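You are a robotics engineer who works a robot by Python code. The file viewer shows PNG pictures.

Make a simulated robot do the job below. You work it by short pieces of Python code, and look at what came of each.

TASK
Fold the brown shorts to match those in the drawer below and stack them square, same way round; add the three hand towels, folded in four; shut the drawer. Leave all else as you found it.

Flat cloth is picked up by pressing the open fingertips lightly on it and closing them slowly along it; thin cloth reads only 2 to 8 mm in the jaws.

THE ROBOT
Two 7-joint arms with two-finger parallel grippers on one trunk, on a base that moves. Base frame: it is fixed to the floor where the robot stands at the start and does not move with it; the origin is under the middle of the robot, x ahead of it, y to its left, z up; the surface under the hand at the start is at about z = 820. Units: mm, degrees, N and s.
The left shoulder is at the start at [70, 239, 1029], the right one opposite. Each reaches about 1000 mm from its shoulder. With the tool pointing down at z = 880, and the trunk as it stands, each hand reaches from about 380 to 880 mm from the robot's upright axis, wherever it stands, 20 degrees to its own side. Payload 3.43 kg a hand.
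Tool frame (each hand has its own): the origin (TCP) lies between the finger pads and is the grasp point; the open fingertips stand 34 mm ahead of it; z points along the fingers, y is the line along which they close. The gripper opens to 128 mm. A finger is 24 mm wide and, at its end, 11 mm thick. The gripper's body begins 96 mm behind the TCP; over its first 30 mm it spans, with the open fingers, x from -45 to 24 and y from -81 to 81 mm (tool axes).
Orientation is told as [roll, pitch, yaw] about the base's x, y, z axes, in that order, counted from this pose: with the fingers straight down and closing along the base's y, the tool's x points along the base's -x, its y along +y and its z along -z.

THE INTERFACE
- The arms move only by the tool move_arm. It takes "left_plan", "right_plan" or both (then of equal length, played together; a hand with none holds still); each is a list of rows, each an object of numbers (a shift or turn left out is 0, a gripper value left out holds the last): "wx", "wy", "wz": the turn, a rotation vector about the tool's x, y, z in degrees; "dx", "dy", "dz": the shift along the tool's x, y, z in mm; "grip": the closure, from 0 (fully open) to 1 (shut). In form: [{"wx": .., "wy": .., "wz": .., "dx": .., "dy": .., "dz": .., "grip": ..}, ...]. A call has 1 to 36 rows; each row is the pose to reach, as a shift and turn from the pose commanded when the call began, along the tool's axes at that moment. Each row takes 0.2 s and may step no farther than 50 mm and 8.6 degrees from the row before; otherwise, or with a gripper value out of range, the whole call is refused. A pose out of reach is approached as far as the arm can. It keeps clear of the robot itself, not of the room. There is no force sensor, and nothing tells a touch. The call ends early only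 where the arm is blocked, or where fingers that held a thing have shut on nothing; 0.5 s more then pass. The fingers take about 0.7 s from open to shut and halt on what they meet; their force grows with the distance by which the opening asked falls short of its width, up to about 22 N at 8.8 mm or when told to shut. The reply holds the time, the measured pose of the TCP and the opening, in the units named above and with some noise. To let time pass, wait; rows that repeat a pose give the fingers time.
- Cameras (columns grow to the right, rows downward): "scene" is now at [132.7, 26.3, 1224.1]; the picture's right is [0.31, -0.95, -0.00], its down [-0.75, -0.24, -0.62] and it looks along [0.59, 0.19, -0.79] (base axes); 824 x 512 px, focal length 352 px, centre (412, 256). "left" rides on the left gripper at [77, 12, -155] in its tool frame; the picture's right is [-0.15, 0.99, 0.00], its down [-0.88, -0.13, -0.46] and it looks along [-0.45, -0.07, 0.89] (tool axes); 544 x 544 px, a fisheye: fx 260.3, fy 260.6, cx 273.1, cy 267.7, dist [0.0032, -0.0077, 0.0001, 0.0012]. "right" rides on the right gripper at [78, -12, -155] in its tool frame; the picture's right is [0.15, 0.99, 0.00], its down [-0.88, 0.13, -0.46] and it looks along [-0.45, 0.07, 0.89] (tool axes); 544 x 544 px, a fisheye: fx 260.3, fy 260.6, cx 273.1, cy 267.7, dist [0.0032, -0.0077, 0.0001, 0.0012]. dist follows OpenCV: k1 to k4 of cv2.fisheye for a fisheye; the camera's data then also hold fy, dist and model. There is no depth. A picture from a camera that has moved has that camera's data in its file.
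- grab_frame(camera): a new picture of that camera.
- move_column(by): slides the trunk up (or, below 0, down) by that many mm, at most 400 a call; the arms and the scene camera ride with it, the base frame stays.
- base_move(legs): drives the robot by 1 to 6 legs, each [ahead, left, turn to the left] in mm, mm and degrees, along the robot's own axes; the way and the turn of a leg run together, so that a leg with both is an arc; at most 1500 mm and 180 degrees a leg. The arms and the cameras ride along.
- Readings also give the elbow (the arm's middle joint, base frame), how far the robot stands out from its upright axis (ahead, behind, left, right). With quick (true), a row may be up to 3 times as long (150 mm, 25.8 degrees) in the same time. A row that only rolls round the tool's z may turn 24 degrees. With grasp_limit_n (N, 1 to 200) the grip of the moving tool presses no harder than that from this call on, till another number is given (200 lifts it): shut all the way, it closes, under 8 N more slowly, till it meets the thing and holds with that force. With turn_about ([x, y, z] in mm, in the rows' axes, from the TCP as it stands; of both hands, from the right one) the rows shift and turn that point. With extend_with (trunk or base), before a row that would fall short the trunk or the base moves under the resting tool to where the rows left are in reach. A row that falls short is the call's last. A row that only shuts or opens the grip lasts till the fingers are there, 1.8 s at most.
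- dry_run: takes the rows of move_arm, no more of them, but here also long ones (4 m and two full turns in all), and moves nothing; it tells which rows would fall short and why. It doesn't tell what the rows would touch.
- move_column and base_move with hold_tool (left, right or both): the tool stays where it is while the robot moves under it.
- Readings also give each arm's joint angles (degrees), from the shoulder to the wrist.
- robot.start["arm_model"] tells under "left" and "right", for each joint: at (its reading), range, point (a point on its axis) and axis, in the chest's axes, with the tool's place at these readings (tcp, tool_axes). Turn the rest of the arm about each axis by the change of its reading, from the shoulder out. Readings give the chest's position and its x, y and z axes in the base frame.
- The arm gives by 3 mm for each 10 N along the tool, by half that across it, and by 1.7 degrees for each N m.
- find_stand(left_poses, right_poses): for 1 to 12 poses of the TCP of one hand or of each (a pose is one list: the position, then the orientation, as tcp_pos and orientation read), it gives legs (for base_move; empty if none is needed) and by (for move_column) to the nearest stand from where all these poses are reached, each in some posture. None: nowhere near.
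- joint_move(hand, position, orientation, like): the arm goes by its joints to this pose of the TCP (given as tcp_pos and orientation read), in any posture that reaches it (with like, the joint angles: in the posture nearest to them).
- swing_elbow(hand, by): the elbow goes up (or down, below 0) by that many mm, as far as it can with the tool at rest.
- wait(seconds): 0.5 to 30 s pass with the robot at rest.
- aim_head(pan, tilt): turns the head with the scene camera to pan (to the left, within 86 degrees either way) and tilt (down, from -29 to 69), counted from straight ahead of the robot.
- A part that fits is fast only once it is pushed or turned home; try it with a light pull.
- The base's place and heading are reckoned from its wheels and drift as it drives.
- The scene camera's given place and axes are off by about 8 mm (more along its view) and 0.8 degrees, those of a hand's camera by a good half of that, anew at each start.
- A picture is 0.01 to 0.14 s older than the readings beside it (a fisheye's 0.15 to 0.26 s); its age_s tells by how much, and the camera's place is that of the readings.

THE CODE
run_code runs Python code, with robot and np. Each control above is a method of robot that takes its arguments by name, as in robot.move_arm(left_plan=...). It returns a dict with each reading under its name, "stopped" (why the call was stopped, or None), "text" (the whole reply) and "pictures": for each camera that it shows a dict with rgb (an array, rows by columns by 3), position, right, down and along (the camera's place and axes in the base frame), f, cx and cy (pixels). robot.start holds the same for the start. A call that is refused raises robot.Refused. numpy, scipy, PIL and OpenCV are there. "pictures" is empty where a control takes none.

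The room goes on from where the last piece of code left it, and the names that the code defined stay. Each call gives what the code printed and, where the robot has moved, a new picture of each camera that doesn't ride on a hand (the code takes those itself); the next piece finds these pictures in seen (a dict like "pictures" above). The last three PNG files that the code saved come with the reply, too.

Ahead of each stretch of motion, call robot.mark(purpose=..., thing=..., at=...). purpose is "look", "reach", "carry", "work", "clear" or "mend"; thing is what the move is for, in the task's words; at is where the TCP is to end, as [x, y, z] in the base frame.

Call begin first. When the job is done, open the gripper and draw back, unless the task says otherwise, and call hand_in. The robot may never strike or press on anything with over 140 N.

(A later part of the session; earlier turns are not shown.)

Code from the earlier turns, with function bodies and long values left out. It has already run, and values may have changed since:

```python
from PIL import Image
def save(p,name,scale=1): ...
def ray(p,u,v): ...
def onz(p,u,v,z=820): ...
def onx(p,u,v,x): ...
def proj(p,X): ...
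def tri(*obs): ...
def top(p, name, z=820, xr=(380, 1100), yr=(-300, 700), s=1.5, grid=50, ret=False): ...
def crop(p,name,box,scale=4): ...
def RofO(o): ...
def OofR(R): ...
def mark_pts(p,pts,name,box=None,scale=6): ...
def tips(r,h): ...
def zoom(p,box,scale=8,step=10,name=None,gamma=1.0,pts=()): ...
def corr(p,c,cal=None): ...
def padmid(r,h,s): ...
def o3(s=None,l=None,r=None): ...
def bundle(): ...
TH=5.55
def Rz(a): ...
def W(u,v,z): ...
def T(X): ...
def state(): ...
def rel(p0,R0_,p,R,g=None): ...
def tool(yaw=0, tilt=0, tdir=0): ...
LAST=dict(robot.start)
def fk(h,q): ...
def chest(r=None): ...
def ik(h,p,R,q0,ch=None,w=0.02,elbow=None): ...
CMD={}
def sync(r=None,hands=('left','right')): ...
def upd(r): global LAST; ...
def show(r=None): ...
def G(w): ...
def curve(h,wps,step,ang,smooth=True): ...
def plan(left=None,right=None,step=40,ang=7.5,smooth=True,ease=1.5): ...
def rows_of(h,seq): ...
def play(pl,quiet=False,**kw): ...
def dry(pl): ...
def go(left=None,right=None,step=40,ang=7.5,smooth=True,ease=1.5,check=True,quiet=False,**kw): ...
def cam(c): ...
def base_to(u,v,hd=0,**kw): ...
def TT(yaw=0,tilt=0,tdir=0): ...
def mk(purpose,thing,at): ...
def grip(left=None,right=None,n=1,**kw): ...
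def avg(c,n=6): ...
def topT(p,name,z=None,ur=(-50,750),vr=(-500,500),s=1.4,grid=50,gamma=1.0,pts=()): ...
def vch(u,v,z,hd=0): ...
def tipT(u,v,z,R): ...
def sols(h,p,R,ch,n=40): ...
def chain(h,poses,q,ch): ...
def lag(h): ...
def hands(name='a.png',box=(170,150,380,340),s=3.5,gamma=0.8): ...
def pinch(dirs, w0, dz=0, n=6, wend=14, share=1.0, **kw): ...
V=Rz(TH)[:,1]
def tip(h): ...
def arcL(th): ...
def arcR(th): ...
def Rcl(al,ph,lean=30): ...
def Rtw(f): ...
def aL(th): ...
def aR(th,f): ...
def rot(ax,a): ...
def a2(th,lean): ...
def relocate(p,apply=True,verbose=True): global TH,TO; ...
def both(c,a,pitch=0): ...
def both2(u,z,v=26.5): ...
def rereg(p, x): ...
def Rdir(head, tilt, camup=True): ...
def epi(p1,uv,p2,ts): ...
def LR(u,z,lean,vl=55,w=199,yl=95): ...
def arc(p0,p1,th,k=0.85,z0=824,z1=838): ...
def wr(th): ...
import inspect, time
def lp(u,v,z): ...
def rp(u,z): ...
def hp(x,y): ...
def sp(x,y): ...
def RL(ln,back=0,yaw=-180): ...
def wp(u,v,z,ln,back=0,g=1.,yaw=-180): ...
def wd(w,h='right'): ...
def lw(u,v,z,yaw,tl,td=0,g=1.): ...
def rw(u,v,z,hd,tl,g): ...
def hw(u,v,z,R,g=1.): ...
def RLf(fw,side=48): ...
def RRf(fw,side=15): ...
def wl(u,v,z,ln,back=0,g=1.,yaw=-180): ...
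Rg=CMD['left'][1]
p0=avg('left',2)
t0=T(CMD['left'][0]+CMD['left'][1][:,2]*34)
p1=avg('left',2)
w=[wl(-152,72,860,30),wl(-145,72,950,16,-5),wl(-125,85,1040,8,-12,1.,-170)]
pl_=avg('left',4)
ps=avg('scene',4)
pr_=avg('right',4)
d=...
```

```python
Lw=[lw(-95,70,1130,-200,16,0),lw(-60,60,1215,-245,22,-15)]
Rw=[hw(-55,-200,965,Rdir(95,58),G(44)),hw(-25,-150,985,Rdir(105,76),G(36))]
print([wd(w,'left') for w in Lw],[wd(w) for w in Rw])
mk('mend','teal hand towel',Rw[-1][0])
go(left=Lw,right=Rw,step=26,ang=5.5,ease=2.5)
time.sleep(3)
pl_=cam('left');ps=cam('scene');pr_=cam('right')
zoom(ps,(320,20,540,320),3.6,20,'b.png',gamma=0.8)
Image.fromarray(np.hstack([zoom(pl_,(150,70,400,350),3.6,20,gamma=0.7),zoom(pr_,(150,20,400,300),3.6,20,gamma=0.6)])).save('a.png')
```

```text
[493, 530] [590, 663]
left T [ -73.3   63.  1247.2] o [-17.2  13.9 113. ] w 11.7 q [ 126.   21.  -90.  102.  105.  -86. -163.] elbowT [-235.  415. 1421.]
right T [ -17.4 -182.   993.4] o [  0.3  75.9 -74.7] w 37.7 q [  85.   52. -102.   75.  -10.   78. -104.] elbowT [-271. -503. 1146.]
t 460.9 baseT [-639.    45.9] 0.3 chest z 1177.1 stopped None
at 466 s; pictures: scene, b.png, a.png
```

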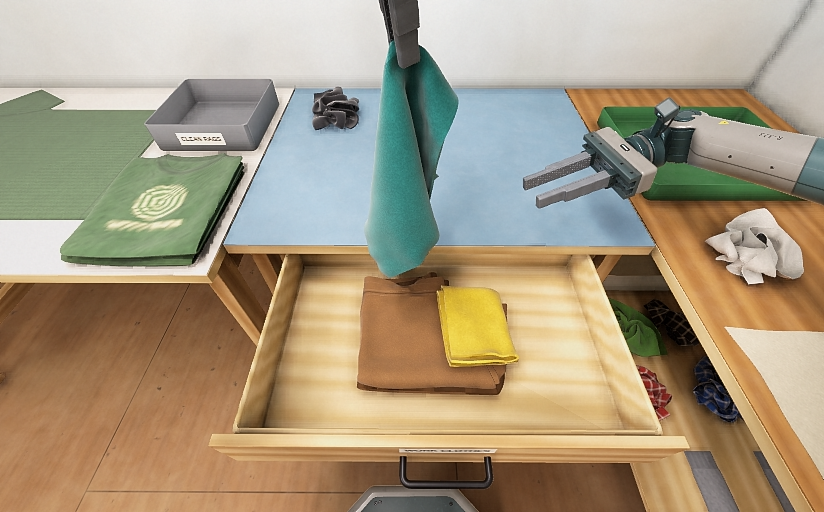

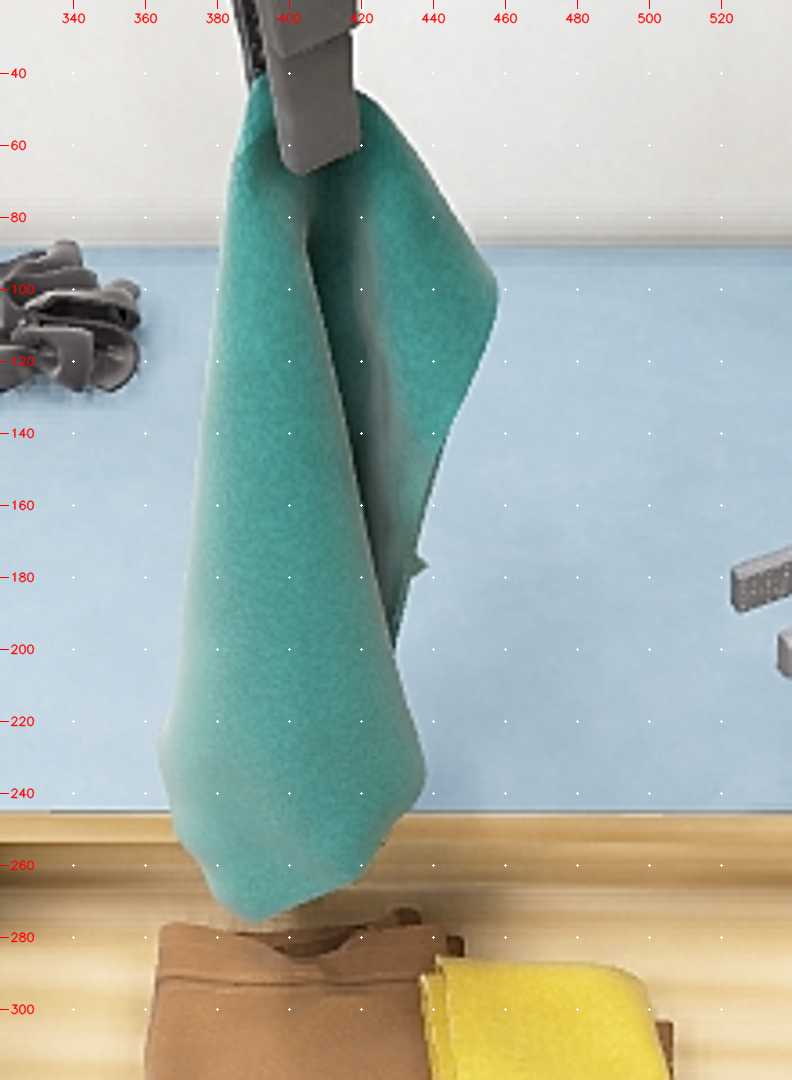

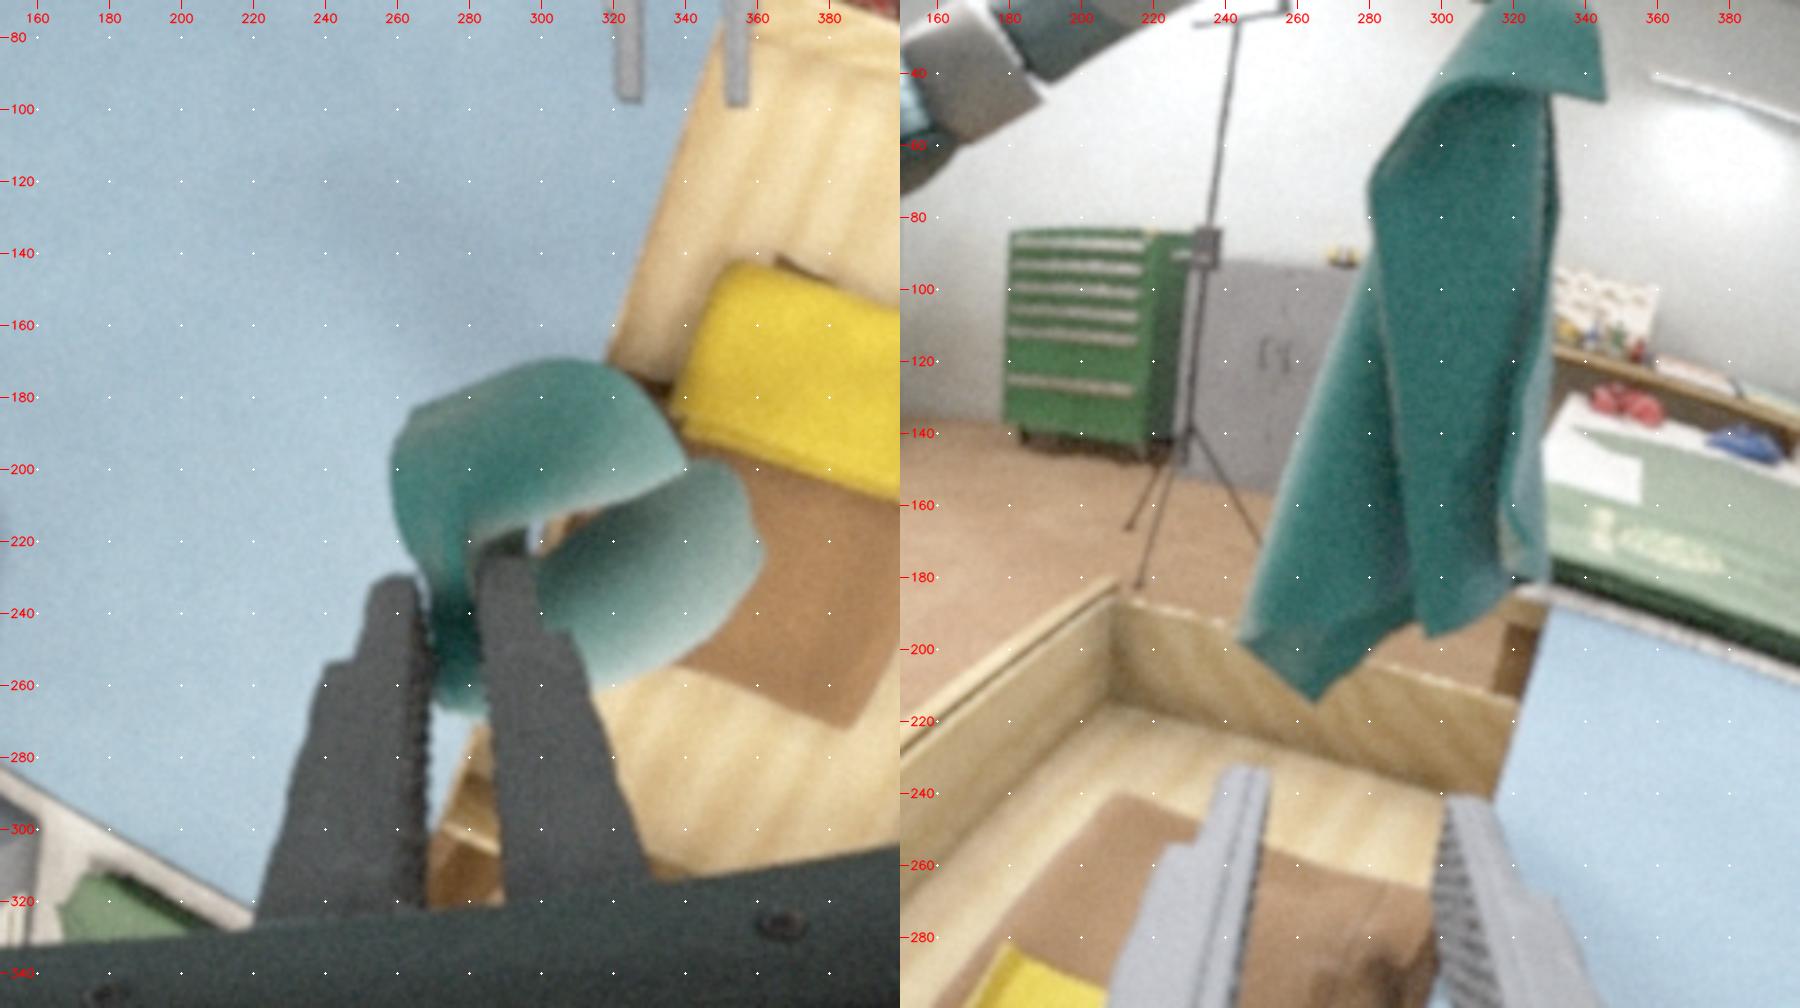

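```python
pl_=avg('left',4);ps=avg('scene',4);pr_=avg('right',6)
tp=T(CMD['left'][0]+CMD['left'][1][:,2]*34)
for nm,ob in [('tip',[(ps,438.5,177),(pr_,330,182)]),('topc',[(pl_,265,183),(pr_,345,47)]),('rim kink',[(ps,443,140),(pr_,281,72)]),('lobe',[(ps,458,100),(pr_,305,43)]),('front lobe',[(ps,438,233),(pr_,244,197)]),('bottom',[(ps,390,275),(pr_,265,215)]),('rim mid',[(ps,431,190),(pr_,289,160)])]:
    X,e=tri(*ob);print(nm,T(X),e,round(np.linalg.norm(T(X)-tp)))
for q in [(296,196),(292,175),(289,150),(285,110),(319,183)]:
    o,d=ray(pr_,*q);o=T(o);d=Rz(TH).T@d;P=[(o+d*(v-o[1])/d[1]) for v in(10,30,50,70)];print(q,[p.round() for p in P],[proj(ps,W(*p)).round() for p in P])
zoom(pr_,(230,20,370,230),5.4,10,'a.png',gamma=0.55)
zoom(ps,(400,80,480,250),6.5,10,'b.png',gamma=0.7)
```

```text
tip [ -0.6   5.5 996.1] [0.2, 0.2] 233
topc [ -20.6   23.2 1168.8] [0.8, 0.8] 71
rim kink [ -86.9   10.1 1120.8] [0.8, 0.8] 110
lobe [ -61.2   -7.3 1160.2] [1.3, 1.3] 87
front lobe [-102.9    2.8  951.4] [10.3, 10.3] 273
bottom [-105.4   94.4  863.5] [6.4, 6.4] 356
rim mid [ -57.5   19.2 1009.6] [4.3, 4.3] 209
(296, 196) [array([-40.,  10., 961.]), array([-43.,  30., 952.]), array([-45.,  50., 943.]), array([-48.,  70., 934.])] [array([436., 208.]), array([424., 213.]), array([413., 218.]), array([401., 222.])]
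(292, 175) [array([-51.,  10., 990.]), array([-54.,  30., 982.]), array([-58.,  50., 975.]), array([-61.,  70., 967.])] [array([437., 199.]), array([425., 204.]), array([413., 209.]), array([401., 214.])]
(289, 150) [array([ -61.,   10., 1022.]), array([ -65.,   30., 1017.]), array([ -69.,   50., 1011.]), array([ -73.,   70., 1006.])] [array([438., 188.]), array([425., 192.]), array([413., 196.]), array([400., 201.])]
(285, 110) [array([ -75.,   10., 1073.]), array([ -80.,   30., 1070.]), array([ -84.,   50., 1068.]), array([ -89.,   70., 1066.])] [array([440., 166.]), array([426., 169.]), array([412., 173.]), array([398., 176.])]
(319, 183) [array([-14.,  10., 989.]), array([-15.,  30., 981.]), array([-16.,  50., 974.]), array([-17.,  70., 966.])] [array([436., 186.]), array([424., 189.]), array([413., 193.]), array([401., 197.])]
at 468 s; pictures: a.png, b.png
```

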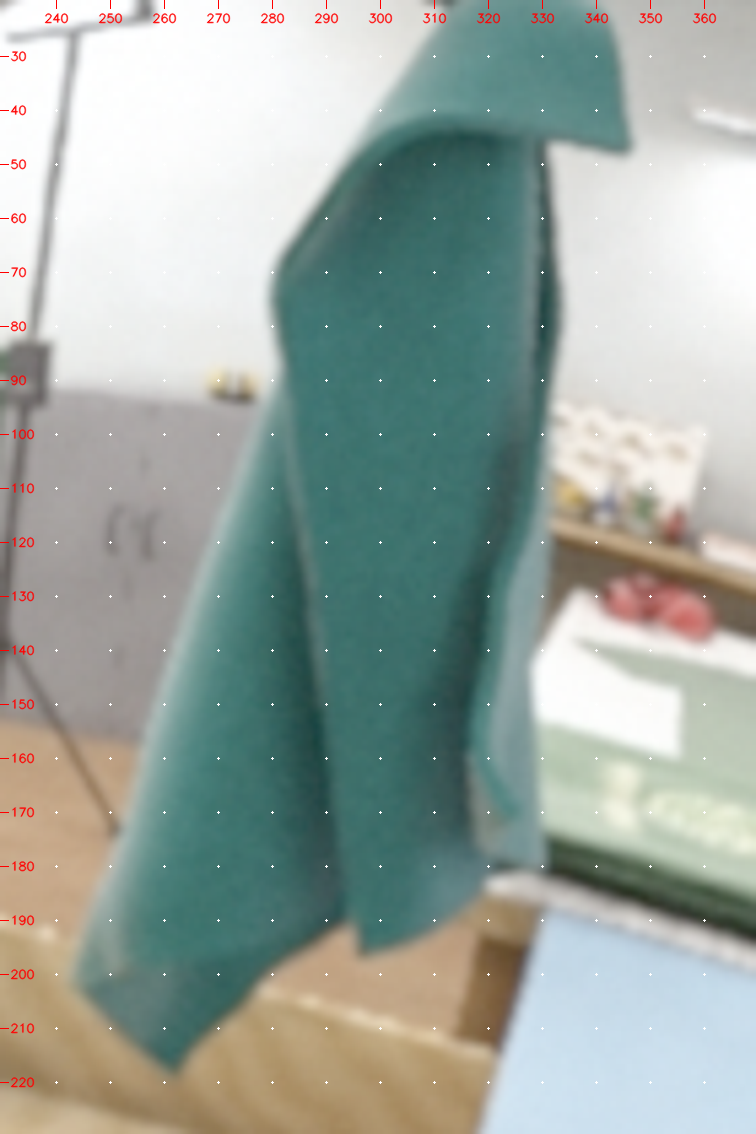

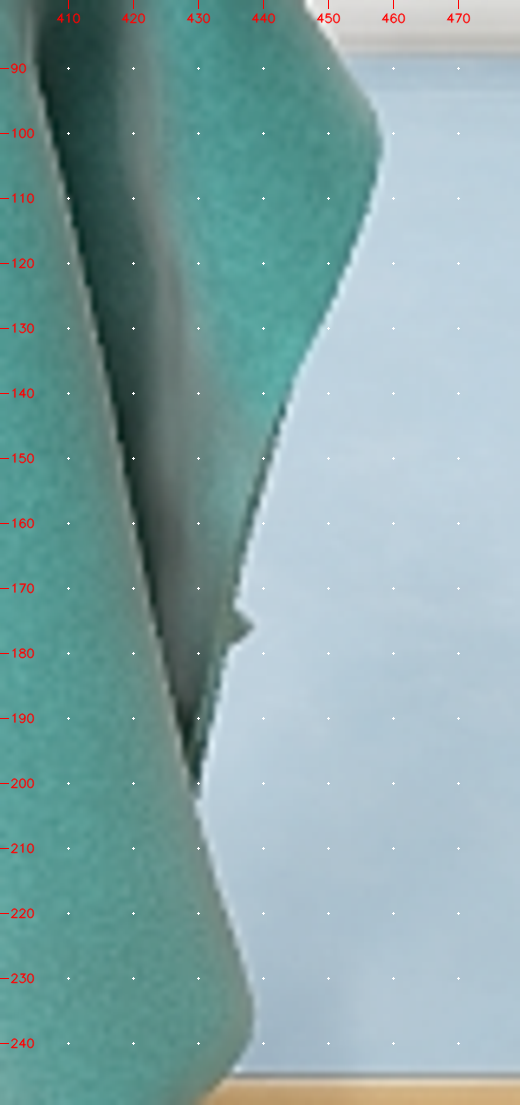

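```python
w=[rw(-2,-38,1018,100,80,G(40))]
mk('mend','teal hand towel',rw(-12,32,1010,100,80,0)[0])
go(right=w,step=25,ang=5)
ps=avg('scene',2);pr_=avg('right',4)
zoom(pr_,(200,90,370,300),5.4,10,'a.png',gamma=0.55)
zoom(ps,(400,120,500,240),7,10,'b.png',gamma=0.7)
```

```text
left T [ -73.    63.6 1247.1] o [-17.1  14.  113. ] w 11.7 q [ 126.   21.  -90.  102.  105.  -86. -163.] elbowT [-235.  415. 1421.]
right T [   2.7  -70.8 1023.7] o [  0.5  79.9 -79.4] w 40.8 q [  86.   46. -100.   82.   -6.   61. -100.] elbowT [-241. -471. 1148.]
t 470.5 baseT [-639.    45.9] 0.3 chest z 1178.3 stopped None
at 470 s; pictures: scene, a.png, b.png
```

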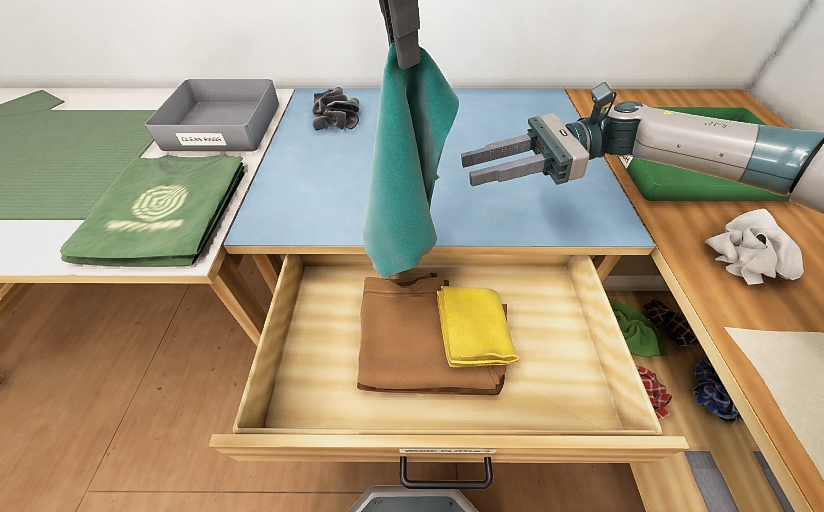

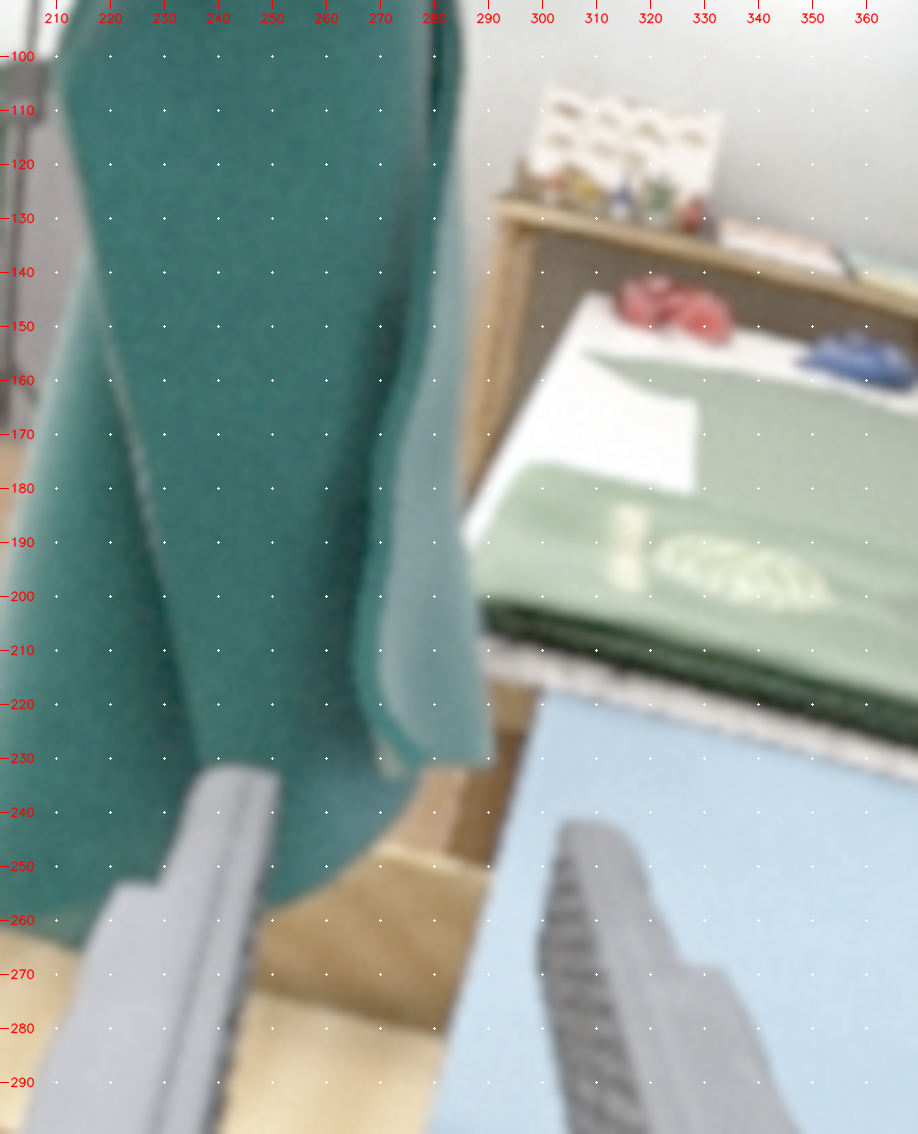

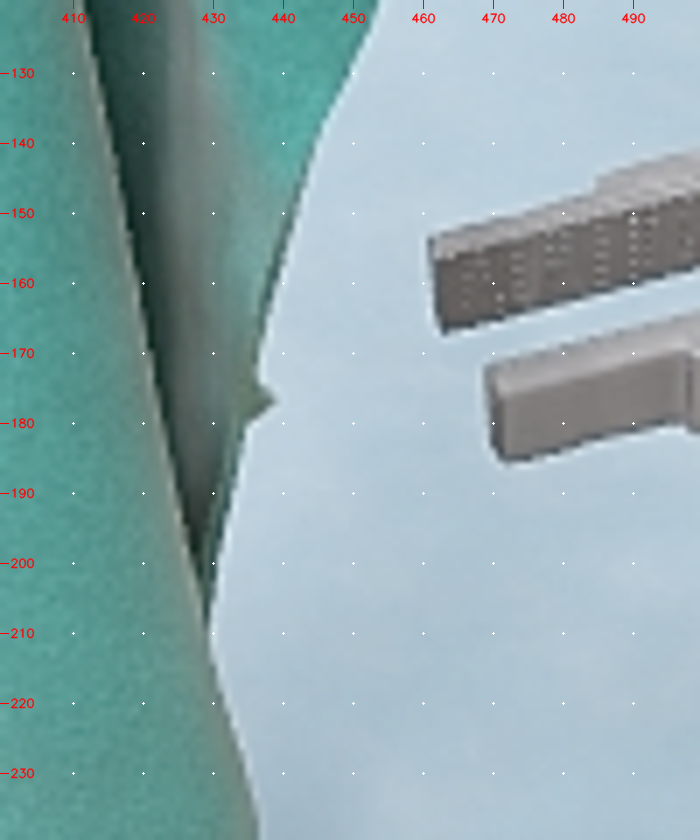

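```python
for q in [(277,231),(291,232),(272,233)]:
    X,e=tri((ps,438.5,177),(pr_,*q));print(q,T(X),e)
for q in [(267,210),(269,185),(291,232)]:
    o,d=ray(pr_,*q);o=T(o);d=Rz(TH).T@d;print(q,[(o+d*(v-o[1])/d[1]).round() for v in(10,25,40,60)])
```

```text
(277, 231) [ -10.5    7.7 1007.5] [2.1, 2.1]
(291, 232) [   0.     8.9 1004.9] [6.8, 6.8]
(272, 233) [ -13.3    6.8 1006.9] [0.4, 0.4]
(267, 210) [array([ -22.,   10., 1028.]), array([ -25.,   25., 1021.]), array([ -27.,   40., 1014.]), array([ -30.,   60., 1005.])]
(269, 185) [array([ -24.,   10., 1053.]), array([ -26.,   25., 1047.]), array([ -29.,   40., 1042.]), array([ -32.,   60., 1035.])]
(291, 232) [array([   4.,   10., 1011.]), array([   3.,   25., 1002.]), array([  3.,  40., 994.]), array([  2.,  60., 983.])]
at 470 s; pictures: none, as the robot has not moved
```

```python
w=[rw(-20,-12,1027,82,80,G(32)),rw(-14,37,1019,78,80,G(30))]
go(right=w,step=16,ang=5)
ps=avg('scene',2);pr_=avg('right',3)
zoom(pr_,(200,140,370,320),5.4,10,'a.png',gamma=0.55)
```

```text
left T [ -73.    63.8 1247.3] o [-17.1  14.  113. ] w 11.7 q [ 126.   21.  -90.  102.  105.  -86. -163.] elbowT [-235.  415. 1421.]
right T [ -21.8    4.4 1025.1] o [   1.2   79.8 -100.7] w 29.4 q [ 84.  50. -99. 109.  -6.  17. -96.] elbowT [-263. -494. 1140.]
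t 473.5 baseT [-639.    45.9] 0.3 chest z 1178.3 stopped None
at 475 s; pictures: scene, a.png
```

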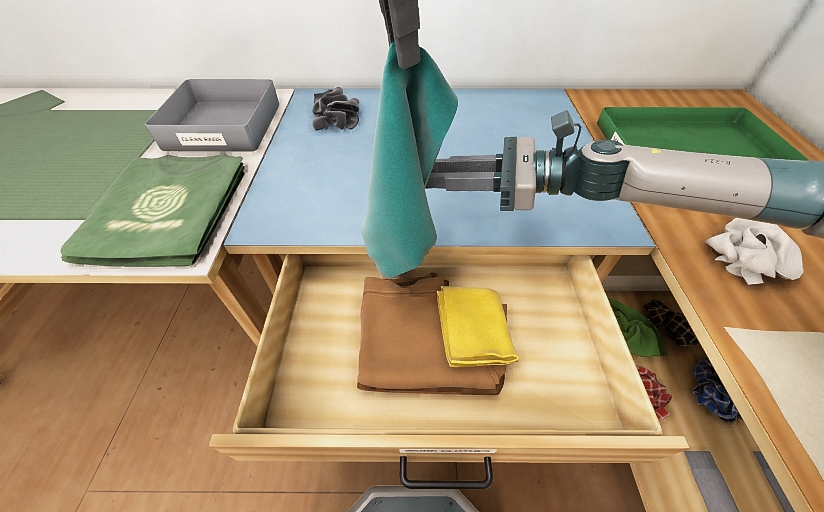

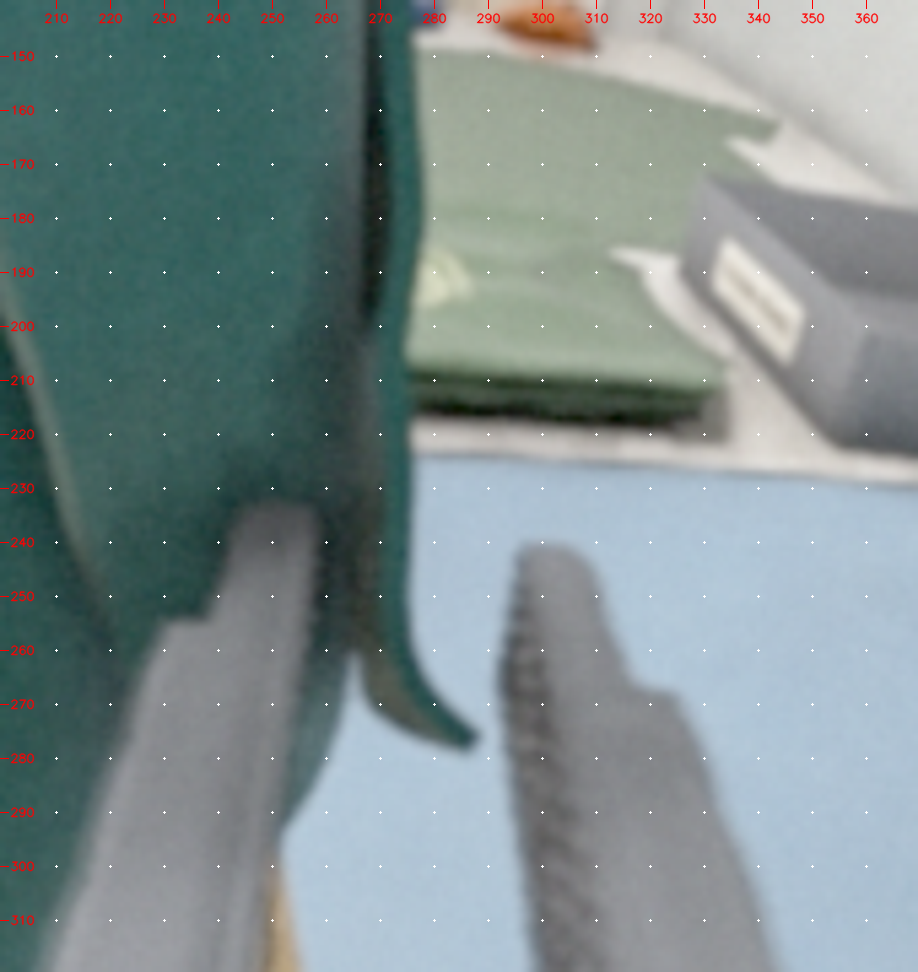

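```python
grip(right=G(14),n=2);grip(right=1.0)
print(LAST['right_grip_width'])
p0=avg('right',2)
Lw=[lw(20,110,1222,-238,24,-15),lw(95,175,1195,-225,26,-15)]
Rw=[hw(40,10,1075,Rdir(80,62)),hw(95,20,1235,rot(V,-28)@Rdir(90,12))]
pl=plan(left=Lw,right=Rw,step=28,ang=6,ease=2)
ds=[round(np.linalg.norm((a[0]+a[1][:,2]*34)-(b[0]+b[1][:,2]*34))) for a,b in zip(pl['left'],pl['right'])]
print(ds,dry(pl))
zoom(p0,(200,140,370,320),4,10,'a.png',gamma=0.55)
```

```text
3.9
[199, 191, 186, 181, 175, 170, 166, 164, 163, 162, 162, 161, 161, 160, 160] True
at 482 s; pictures: scene, a.png
```

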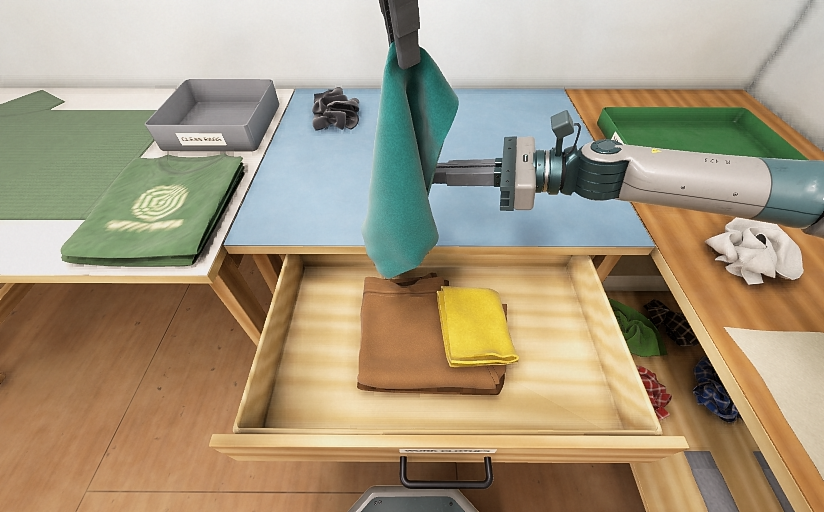

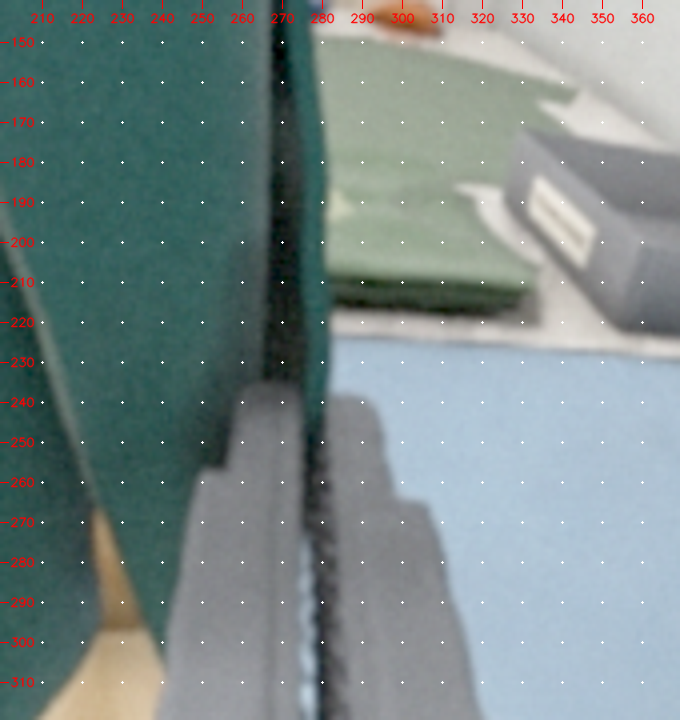

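```python
Lw=[lw(20,118,1222,-238,24,-15),lw(95,198,1190,-222,26,-15)]
mk('mend','teal hand towel',Rw[-1][0])
go(left=Lw,right=Rw,step=28,ang=6,ease=2,quiet=True)
grip(left=G(45),n=2)
Lw=[lw(85,270,1180,-185,28,-35,G(45)),lw(70,300,1080,-130,48,-70,G(40)),lw(70,235,1005,-88,72,-88,G(36))]
Rw=[hw(97,20,1255,rot(V,-30)@Rdir(90,8)),hw(100,20,1270,rot(V,-32)@Rdir(90,2)),hw(100,20,1275,rot(V,-32)@Rdir(90,0))]
mk('mend','teal hand towel',Lw[-1][0])
go(left=Lw,right=Rw,step=40,ang=7.5)
time.sleep(3)
pl_=cam('left');ps=cam('scene');pr_=cam('right')
zoom(ps,(340,0,520,240),4.4,20,'b.png',gamma=0.8)
Image.fromarray(np.hstack([zoom(pl_,(120,120,420,450),3,20,gamma=0.6),zoom(pr_,(100,60,400,390),3,20,gamma=0.6)])).save('a.png')
```

```text
left T [  67.8  268.  1015.7] o [ -0.3 -72.  -87.5] w 35.9 q [ 74.  48. -75.  72. 149. -67. -82.] elbowT [-269.  589. 1100.]
right T [  80.7   20.4 1303.7] o [ 32.2  -0.1 -89.8] w 3.9 q [ 143.    8. -127.   77.  -60.   65.  -35.] elbowT [-290. -222. 1507.]
t 494.1 baseT [-639.    45.9] 0.3 chest z 1176.7 stopped None
at 499 s; pictures: scene, b.png, a.png
```

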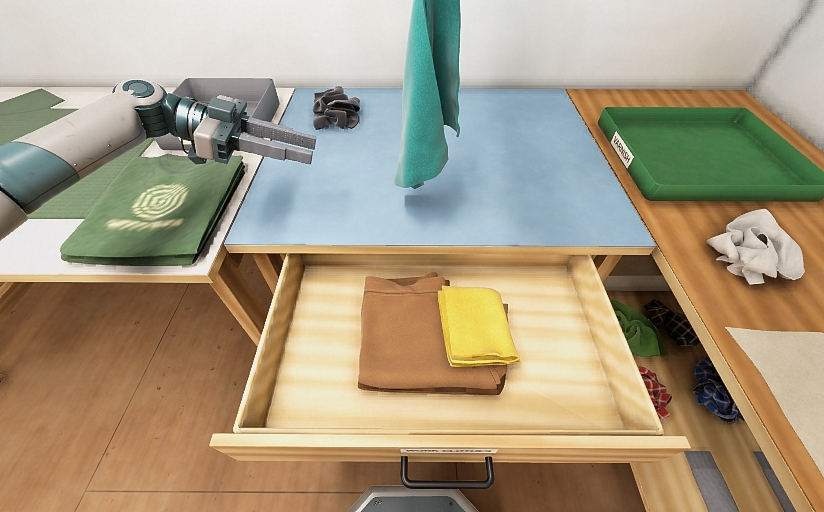

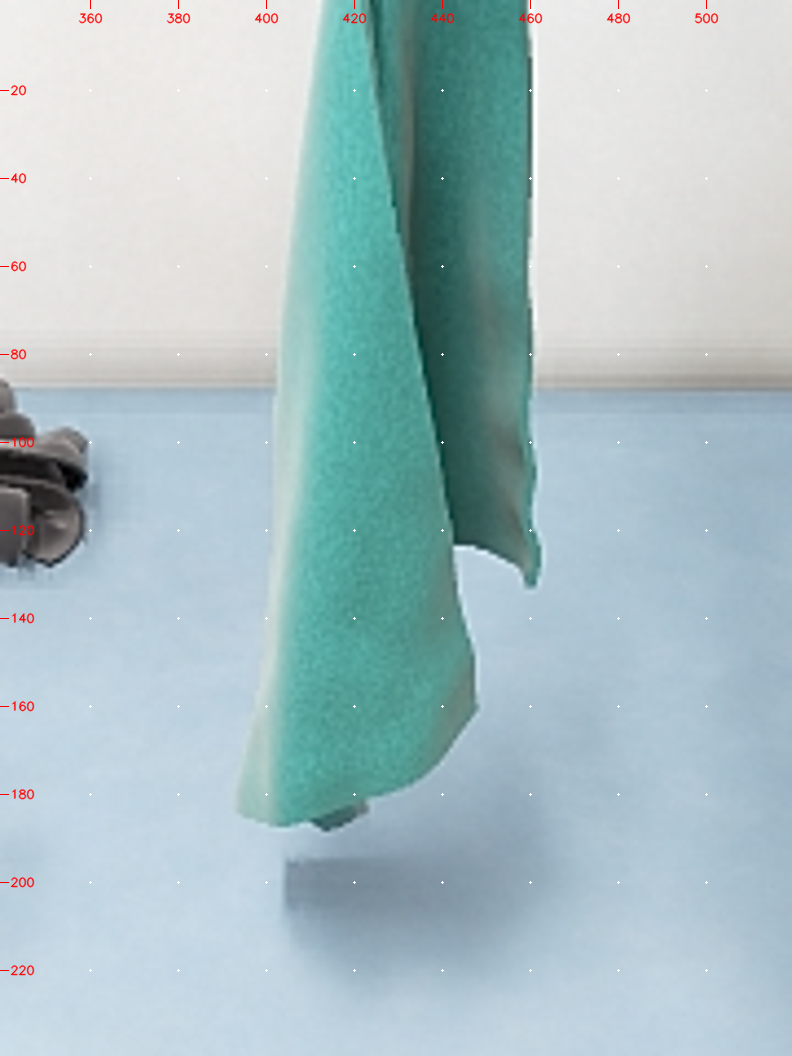

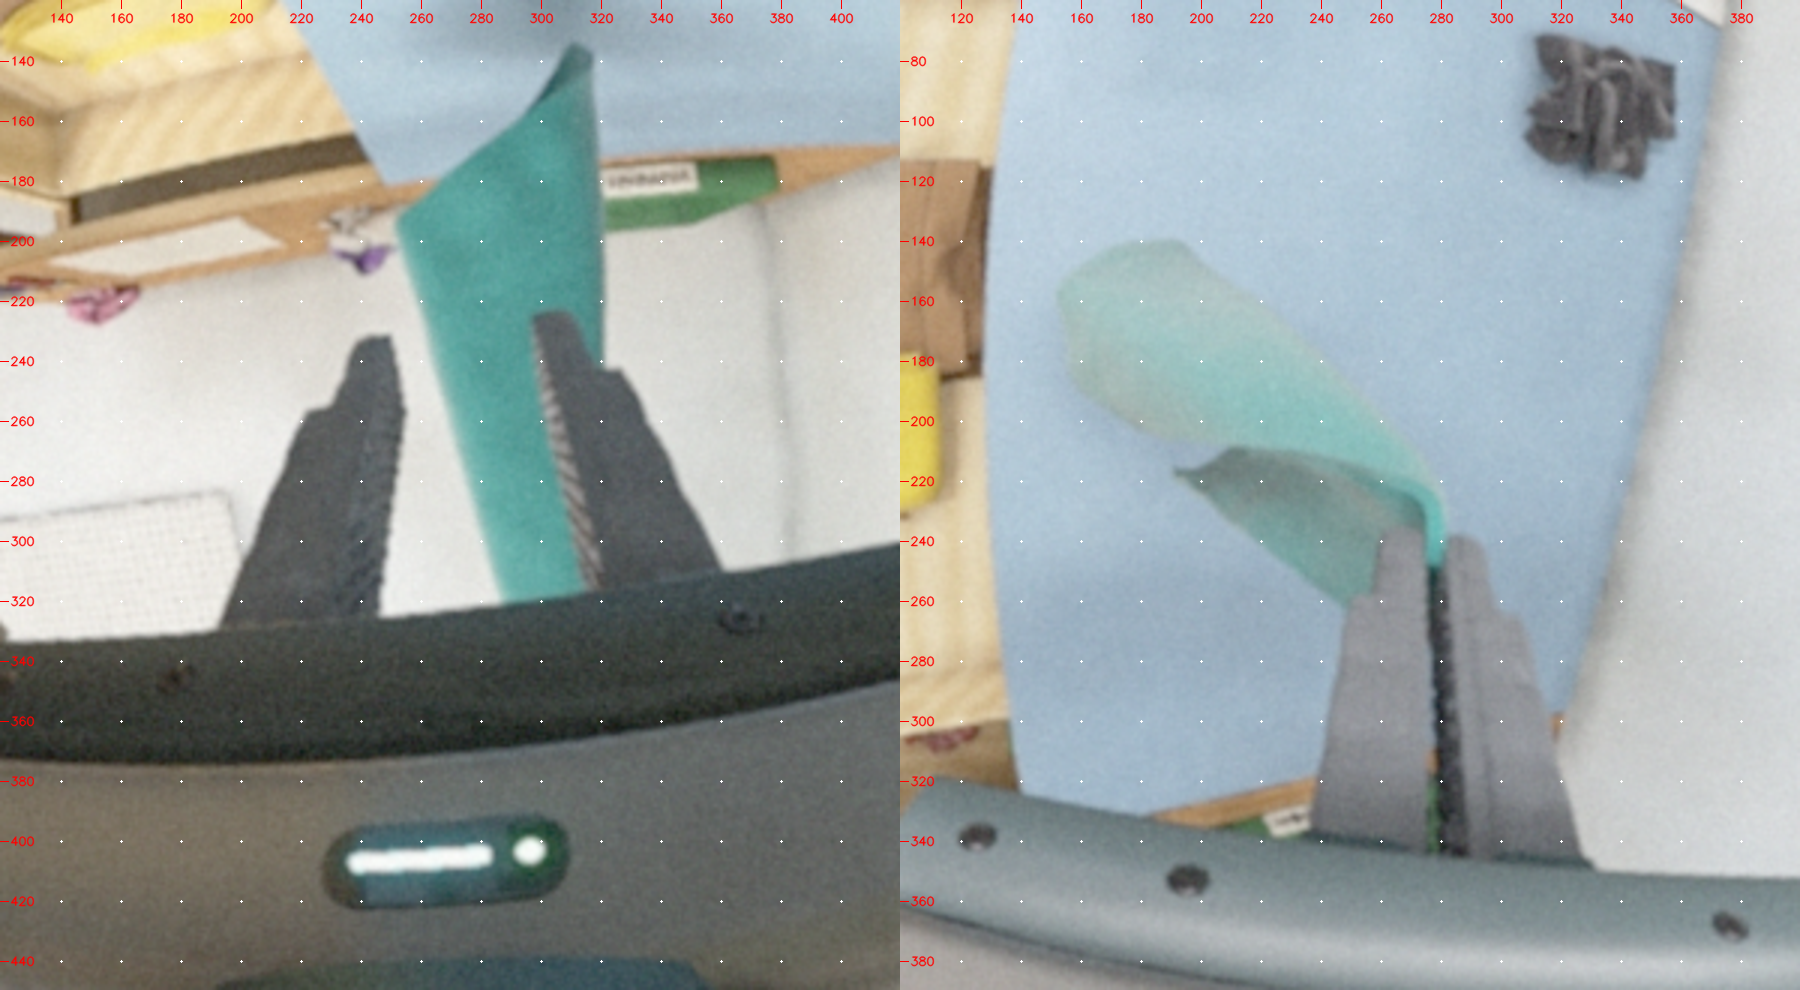

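```python
pl_=avg('left',4);ps=avg('scene',4);pr_=avg('right',6)
tp=T(CMD['right'][0]+CMD['right'][1][:,2]*34)
for nm,ob in [('A',[(ps,448,160),(pr_,159,190)]),('A2',[(ps,448,160),(pr_,165,192)]),('D',[(ps,460,133),(pr_,191,216)]),('near bottom',[(ps,437,175),(pl_,252,194)]),('near bottom2',[(ps,437,175),(pr_,152,160)]),('left bottom',[(ps,394,183),(pr_,188,140)]),('tail',[(ps,414,188),(pl_,312,134)]),('rim mid',[(ps,441,115),(pr_,185,206)])]:
    X,e=tri(*ob);print(nm,T(X),e,round(np.linalg.norm(T(X)-tp)))
zoom(pr_,(135,125,305,275),6.5,10,'a.png',gamma=1.2)
```

```text
A [ 53.4  -1.5 990.6] [10.3, 10.3] 289
A2 [ 65.3  -5.  982.6] [8.1, 8.1] 295
D [ 104.8  -34.  1016.1] [1.3, 1.3] 264
near bottom [ 47.8   8.7 945.9] [14.3, 14.3] 333
near bottom2 [ 41.8  32.4 966. ] [24.8, 24.8] 315
left bottom [123.9  93.  884.1] [1.3, 1.3] 398
tail [144.9  50.2 854.9] [1.4, 1.4] 424
rim mid [  79.8    2.2 1066.4] [2.5, 2.5] 210
at 499 s; pictures: a.png
```

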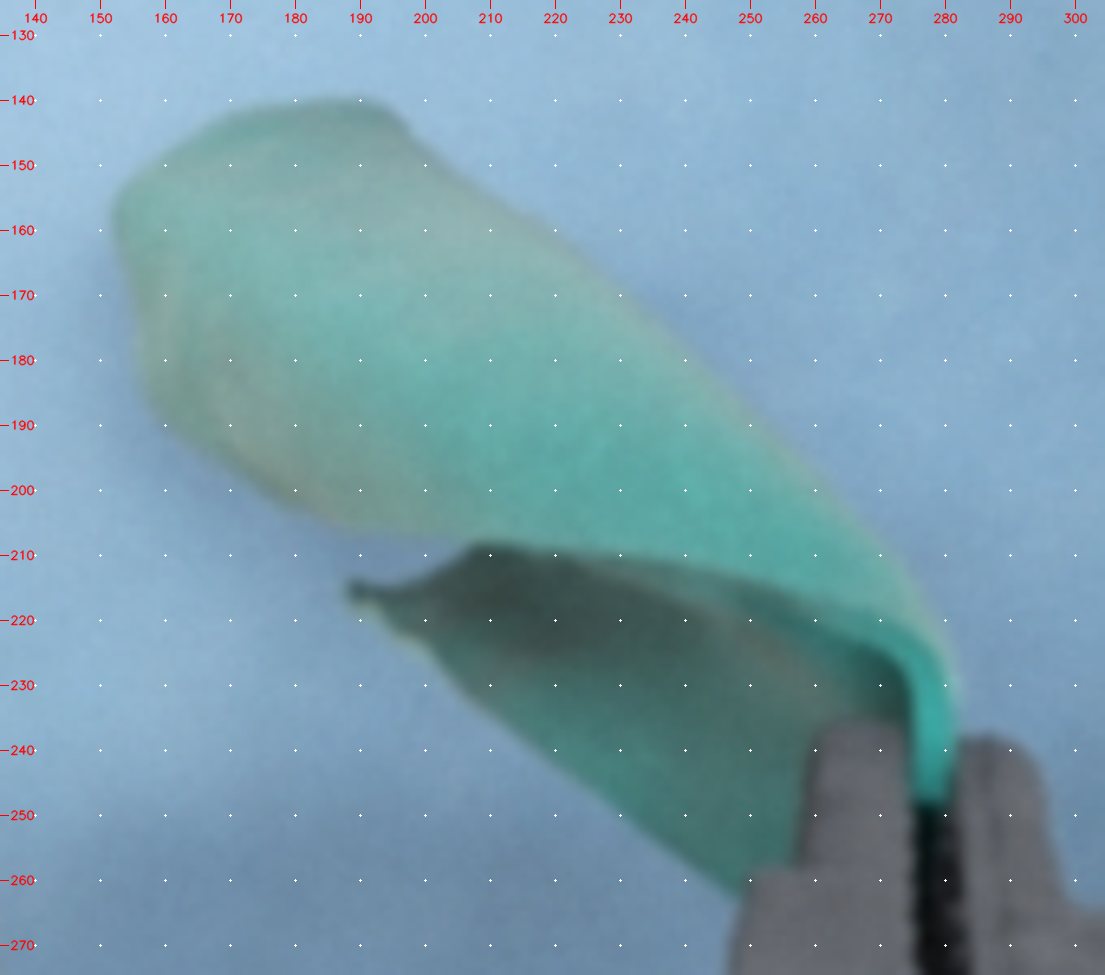

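```python
def lr(u,v,z,hd,tl,g): R=TT(hd,tl,hd);return (tipT(u,v,z,R),R,g)   # camera below
for th,td,tl in [(-100,-100,32),(-95,-80,32),(-90,-70,32),(-75,-70,32)]:
    hdl=50+th
    Rw=[lw(105,0,1272,-90+th/2,32,td/2),lw(110,-20,1268,-90+th,tl,td)]
    D=np.array([110,-20])+(Rz(th)@[5,-54,0])[:2];dv=np.array([np.cos(np.radians(hdl)),np.sin(np.radians(hdl))])
    Lw=[lr(20,150,1020,(hdl-88)/2,76,G(36)),lr(*(D-70*dv),1035,hdl,80,G(34))]
    print(th,td,D.round(),dry(plan(left=Lw+[lr(*(D+25*dv),1025,hdl,80,G(34))],step=40)),dry(plan(right=Rw,step=40)))
```

```text
DRY: right hand would fall short: row 11, 12, 13, 14, 15 (row 11: joint 6 at its end (1 is at the shoulder); short by 2.0 mm and 3.0 degrees; the last pose is in reach with the trunk moved by 250.0 mm; with extend_with the robot looks for a place from which the rows are in reach)
-100 -100 [ 56. -16.] True False
DRY: right hand would fall short: row 13, 14 (row 13: joint 6 at its end (1 is at the shoulder); short by 3.0 mm and 6.0 degrees; the last pose is in reach with the trunk moved by 50.0 mm; with extend_with the robot looks for a place from which the rows are in reach)
-95 -80 [ 56. -20.] True False
-90 -70 [ 56. -25.] True True
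DRY: left hand would fall short: row 9, 10, 11, 12, 13 (row 9: joint 3, 5 at its end (1 is at the shoulder); short by 23.0 mm and 4.0 degrees; another posture of the arm reaches the last pose; with extend_with the robot looks for a place from which the rows are in reach)
-75 -70 [ 59. -39.] False True
at 499 s; pictures: scene
```

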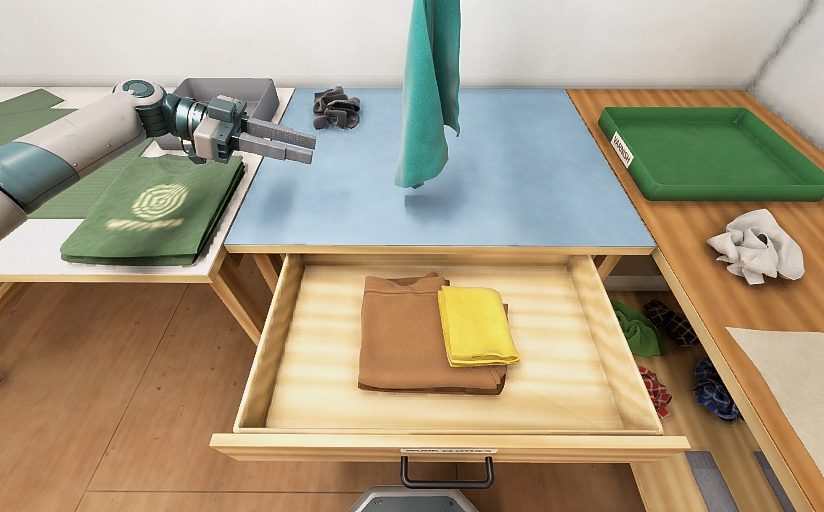

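```python
Rw=[lw(105,0,1272,-137,32,-35),lw(110,-20,1266,-185,32,-68)]
Lw=[lr(20,150,1020,-68,76,G(36)),lr(-5,45,1035,-46,80,G(34))]
mk('mend','teal hand towel',Lw[-1][0])
go(left=Lw,right=Rw,step=30,ang=5,ease=2.5)
time.sleep(3)
pl_=avg('left',3);ps=avg('scene',2);pr_=avg('right',3)
zoom(ps,(380,0,540,240),4.4,10,'b.png',gamma=0.8)
Image.fromarray(np.hstack([zoom(pl_,(180,70,400,330),4,10,gamma=0.6),zoom(pr_,(110,60,330,320),4,10,gamma=1.0)])).save('a.png')
```

```text
left T [ -28.9   69.3 1041.4] o [  0.6 -80.2 -46.5] w 35.9 q [ 110.   33. -135.  131.  152.   50.  -51.] elbowT [-213.  506. 1285.]
right T [ 102.4   -3.  1295.5] o [  29.3   14.  -181.4] w 3.9 q [ 127.  -12. -128.   32.  -67.  107.   34.] elbowT [-222.  -70. 1409.]
t 504.2 baseT [-639.    45.9] 0.3 chest z 1177.1 stopped None
at 506 s; pictures: scene, b.png, a.png
```

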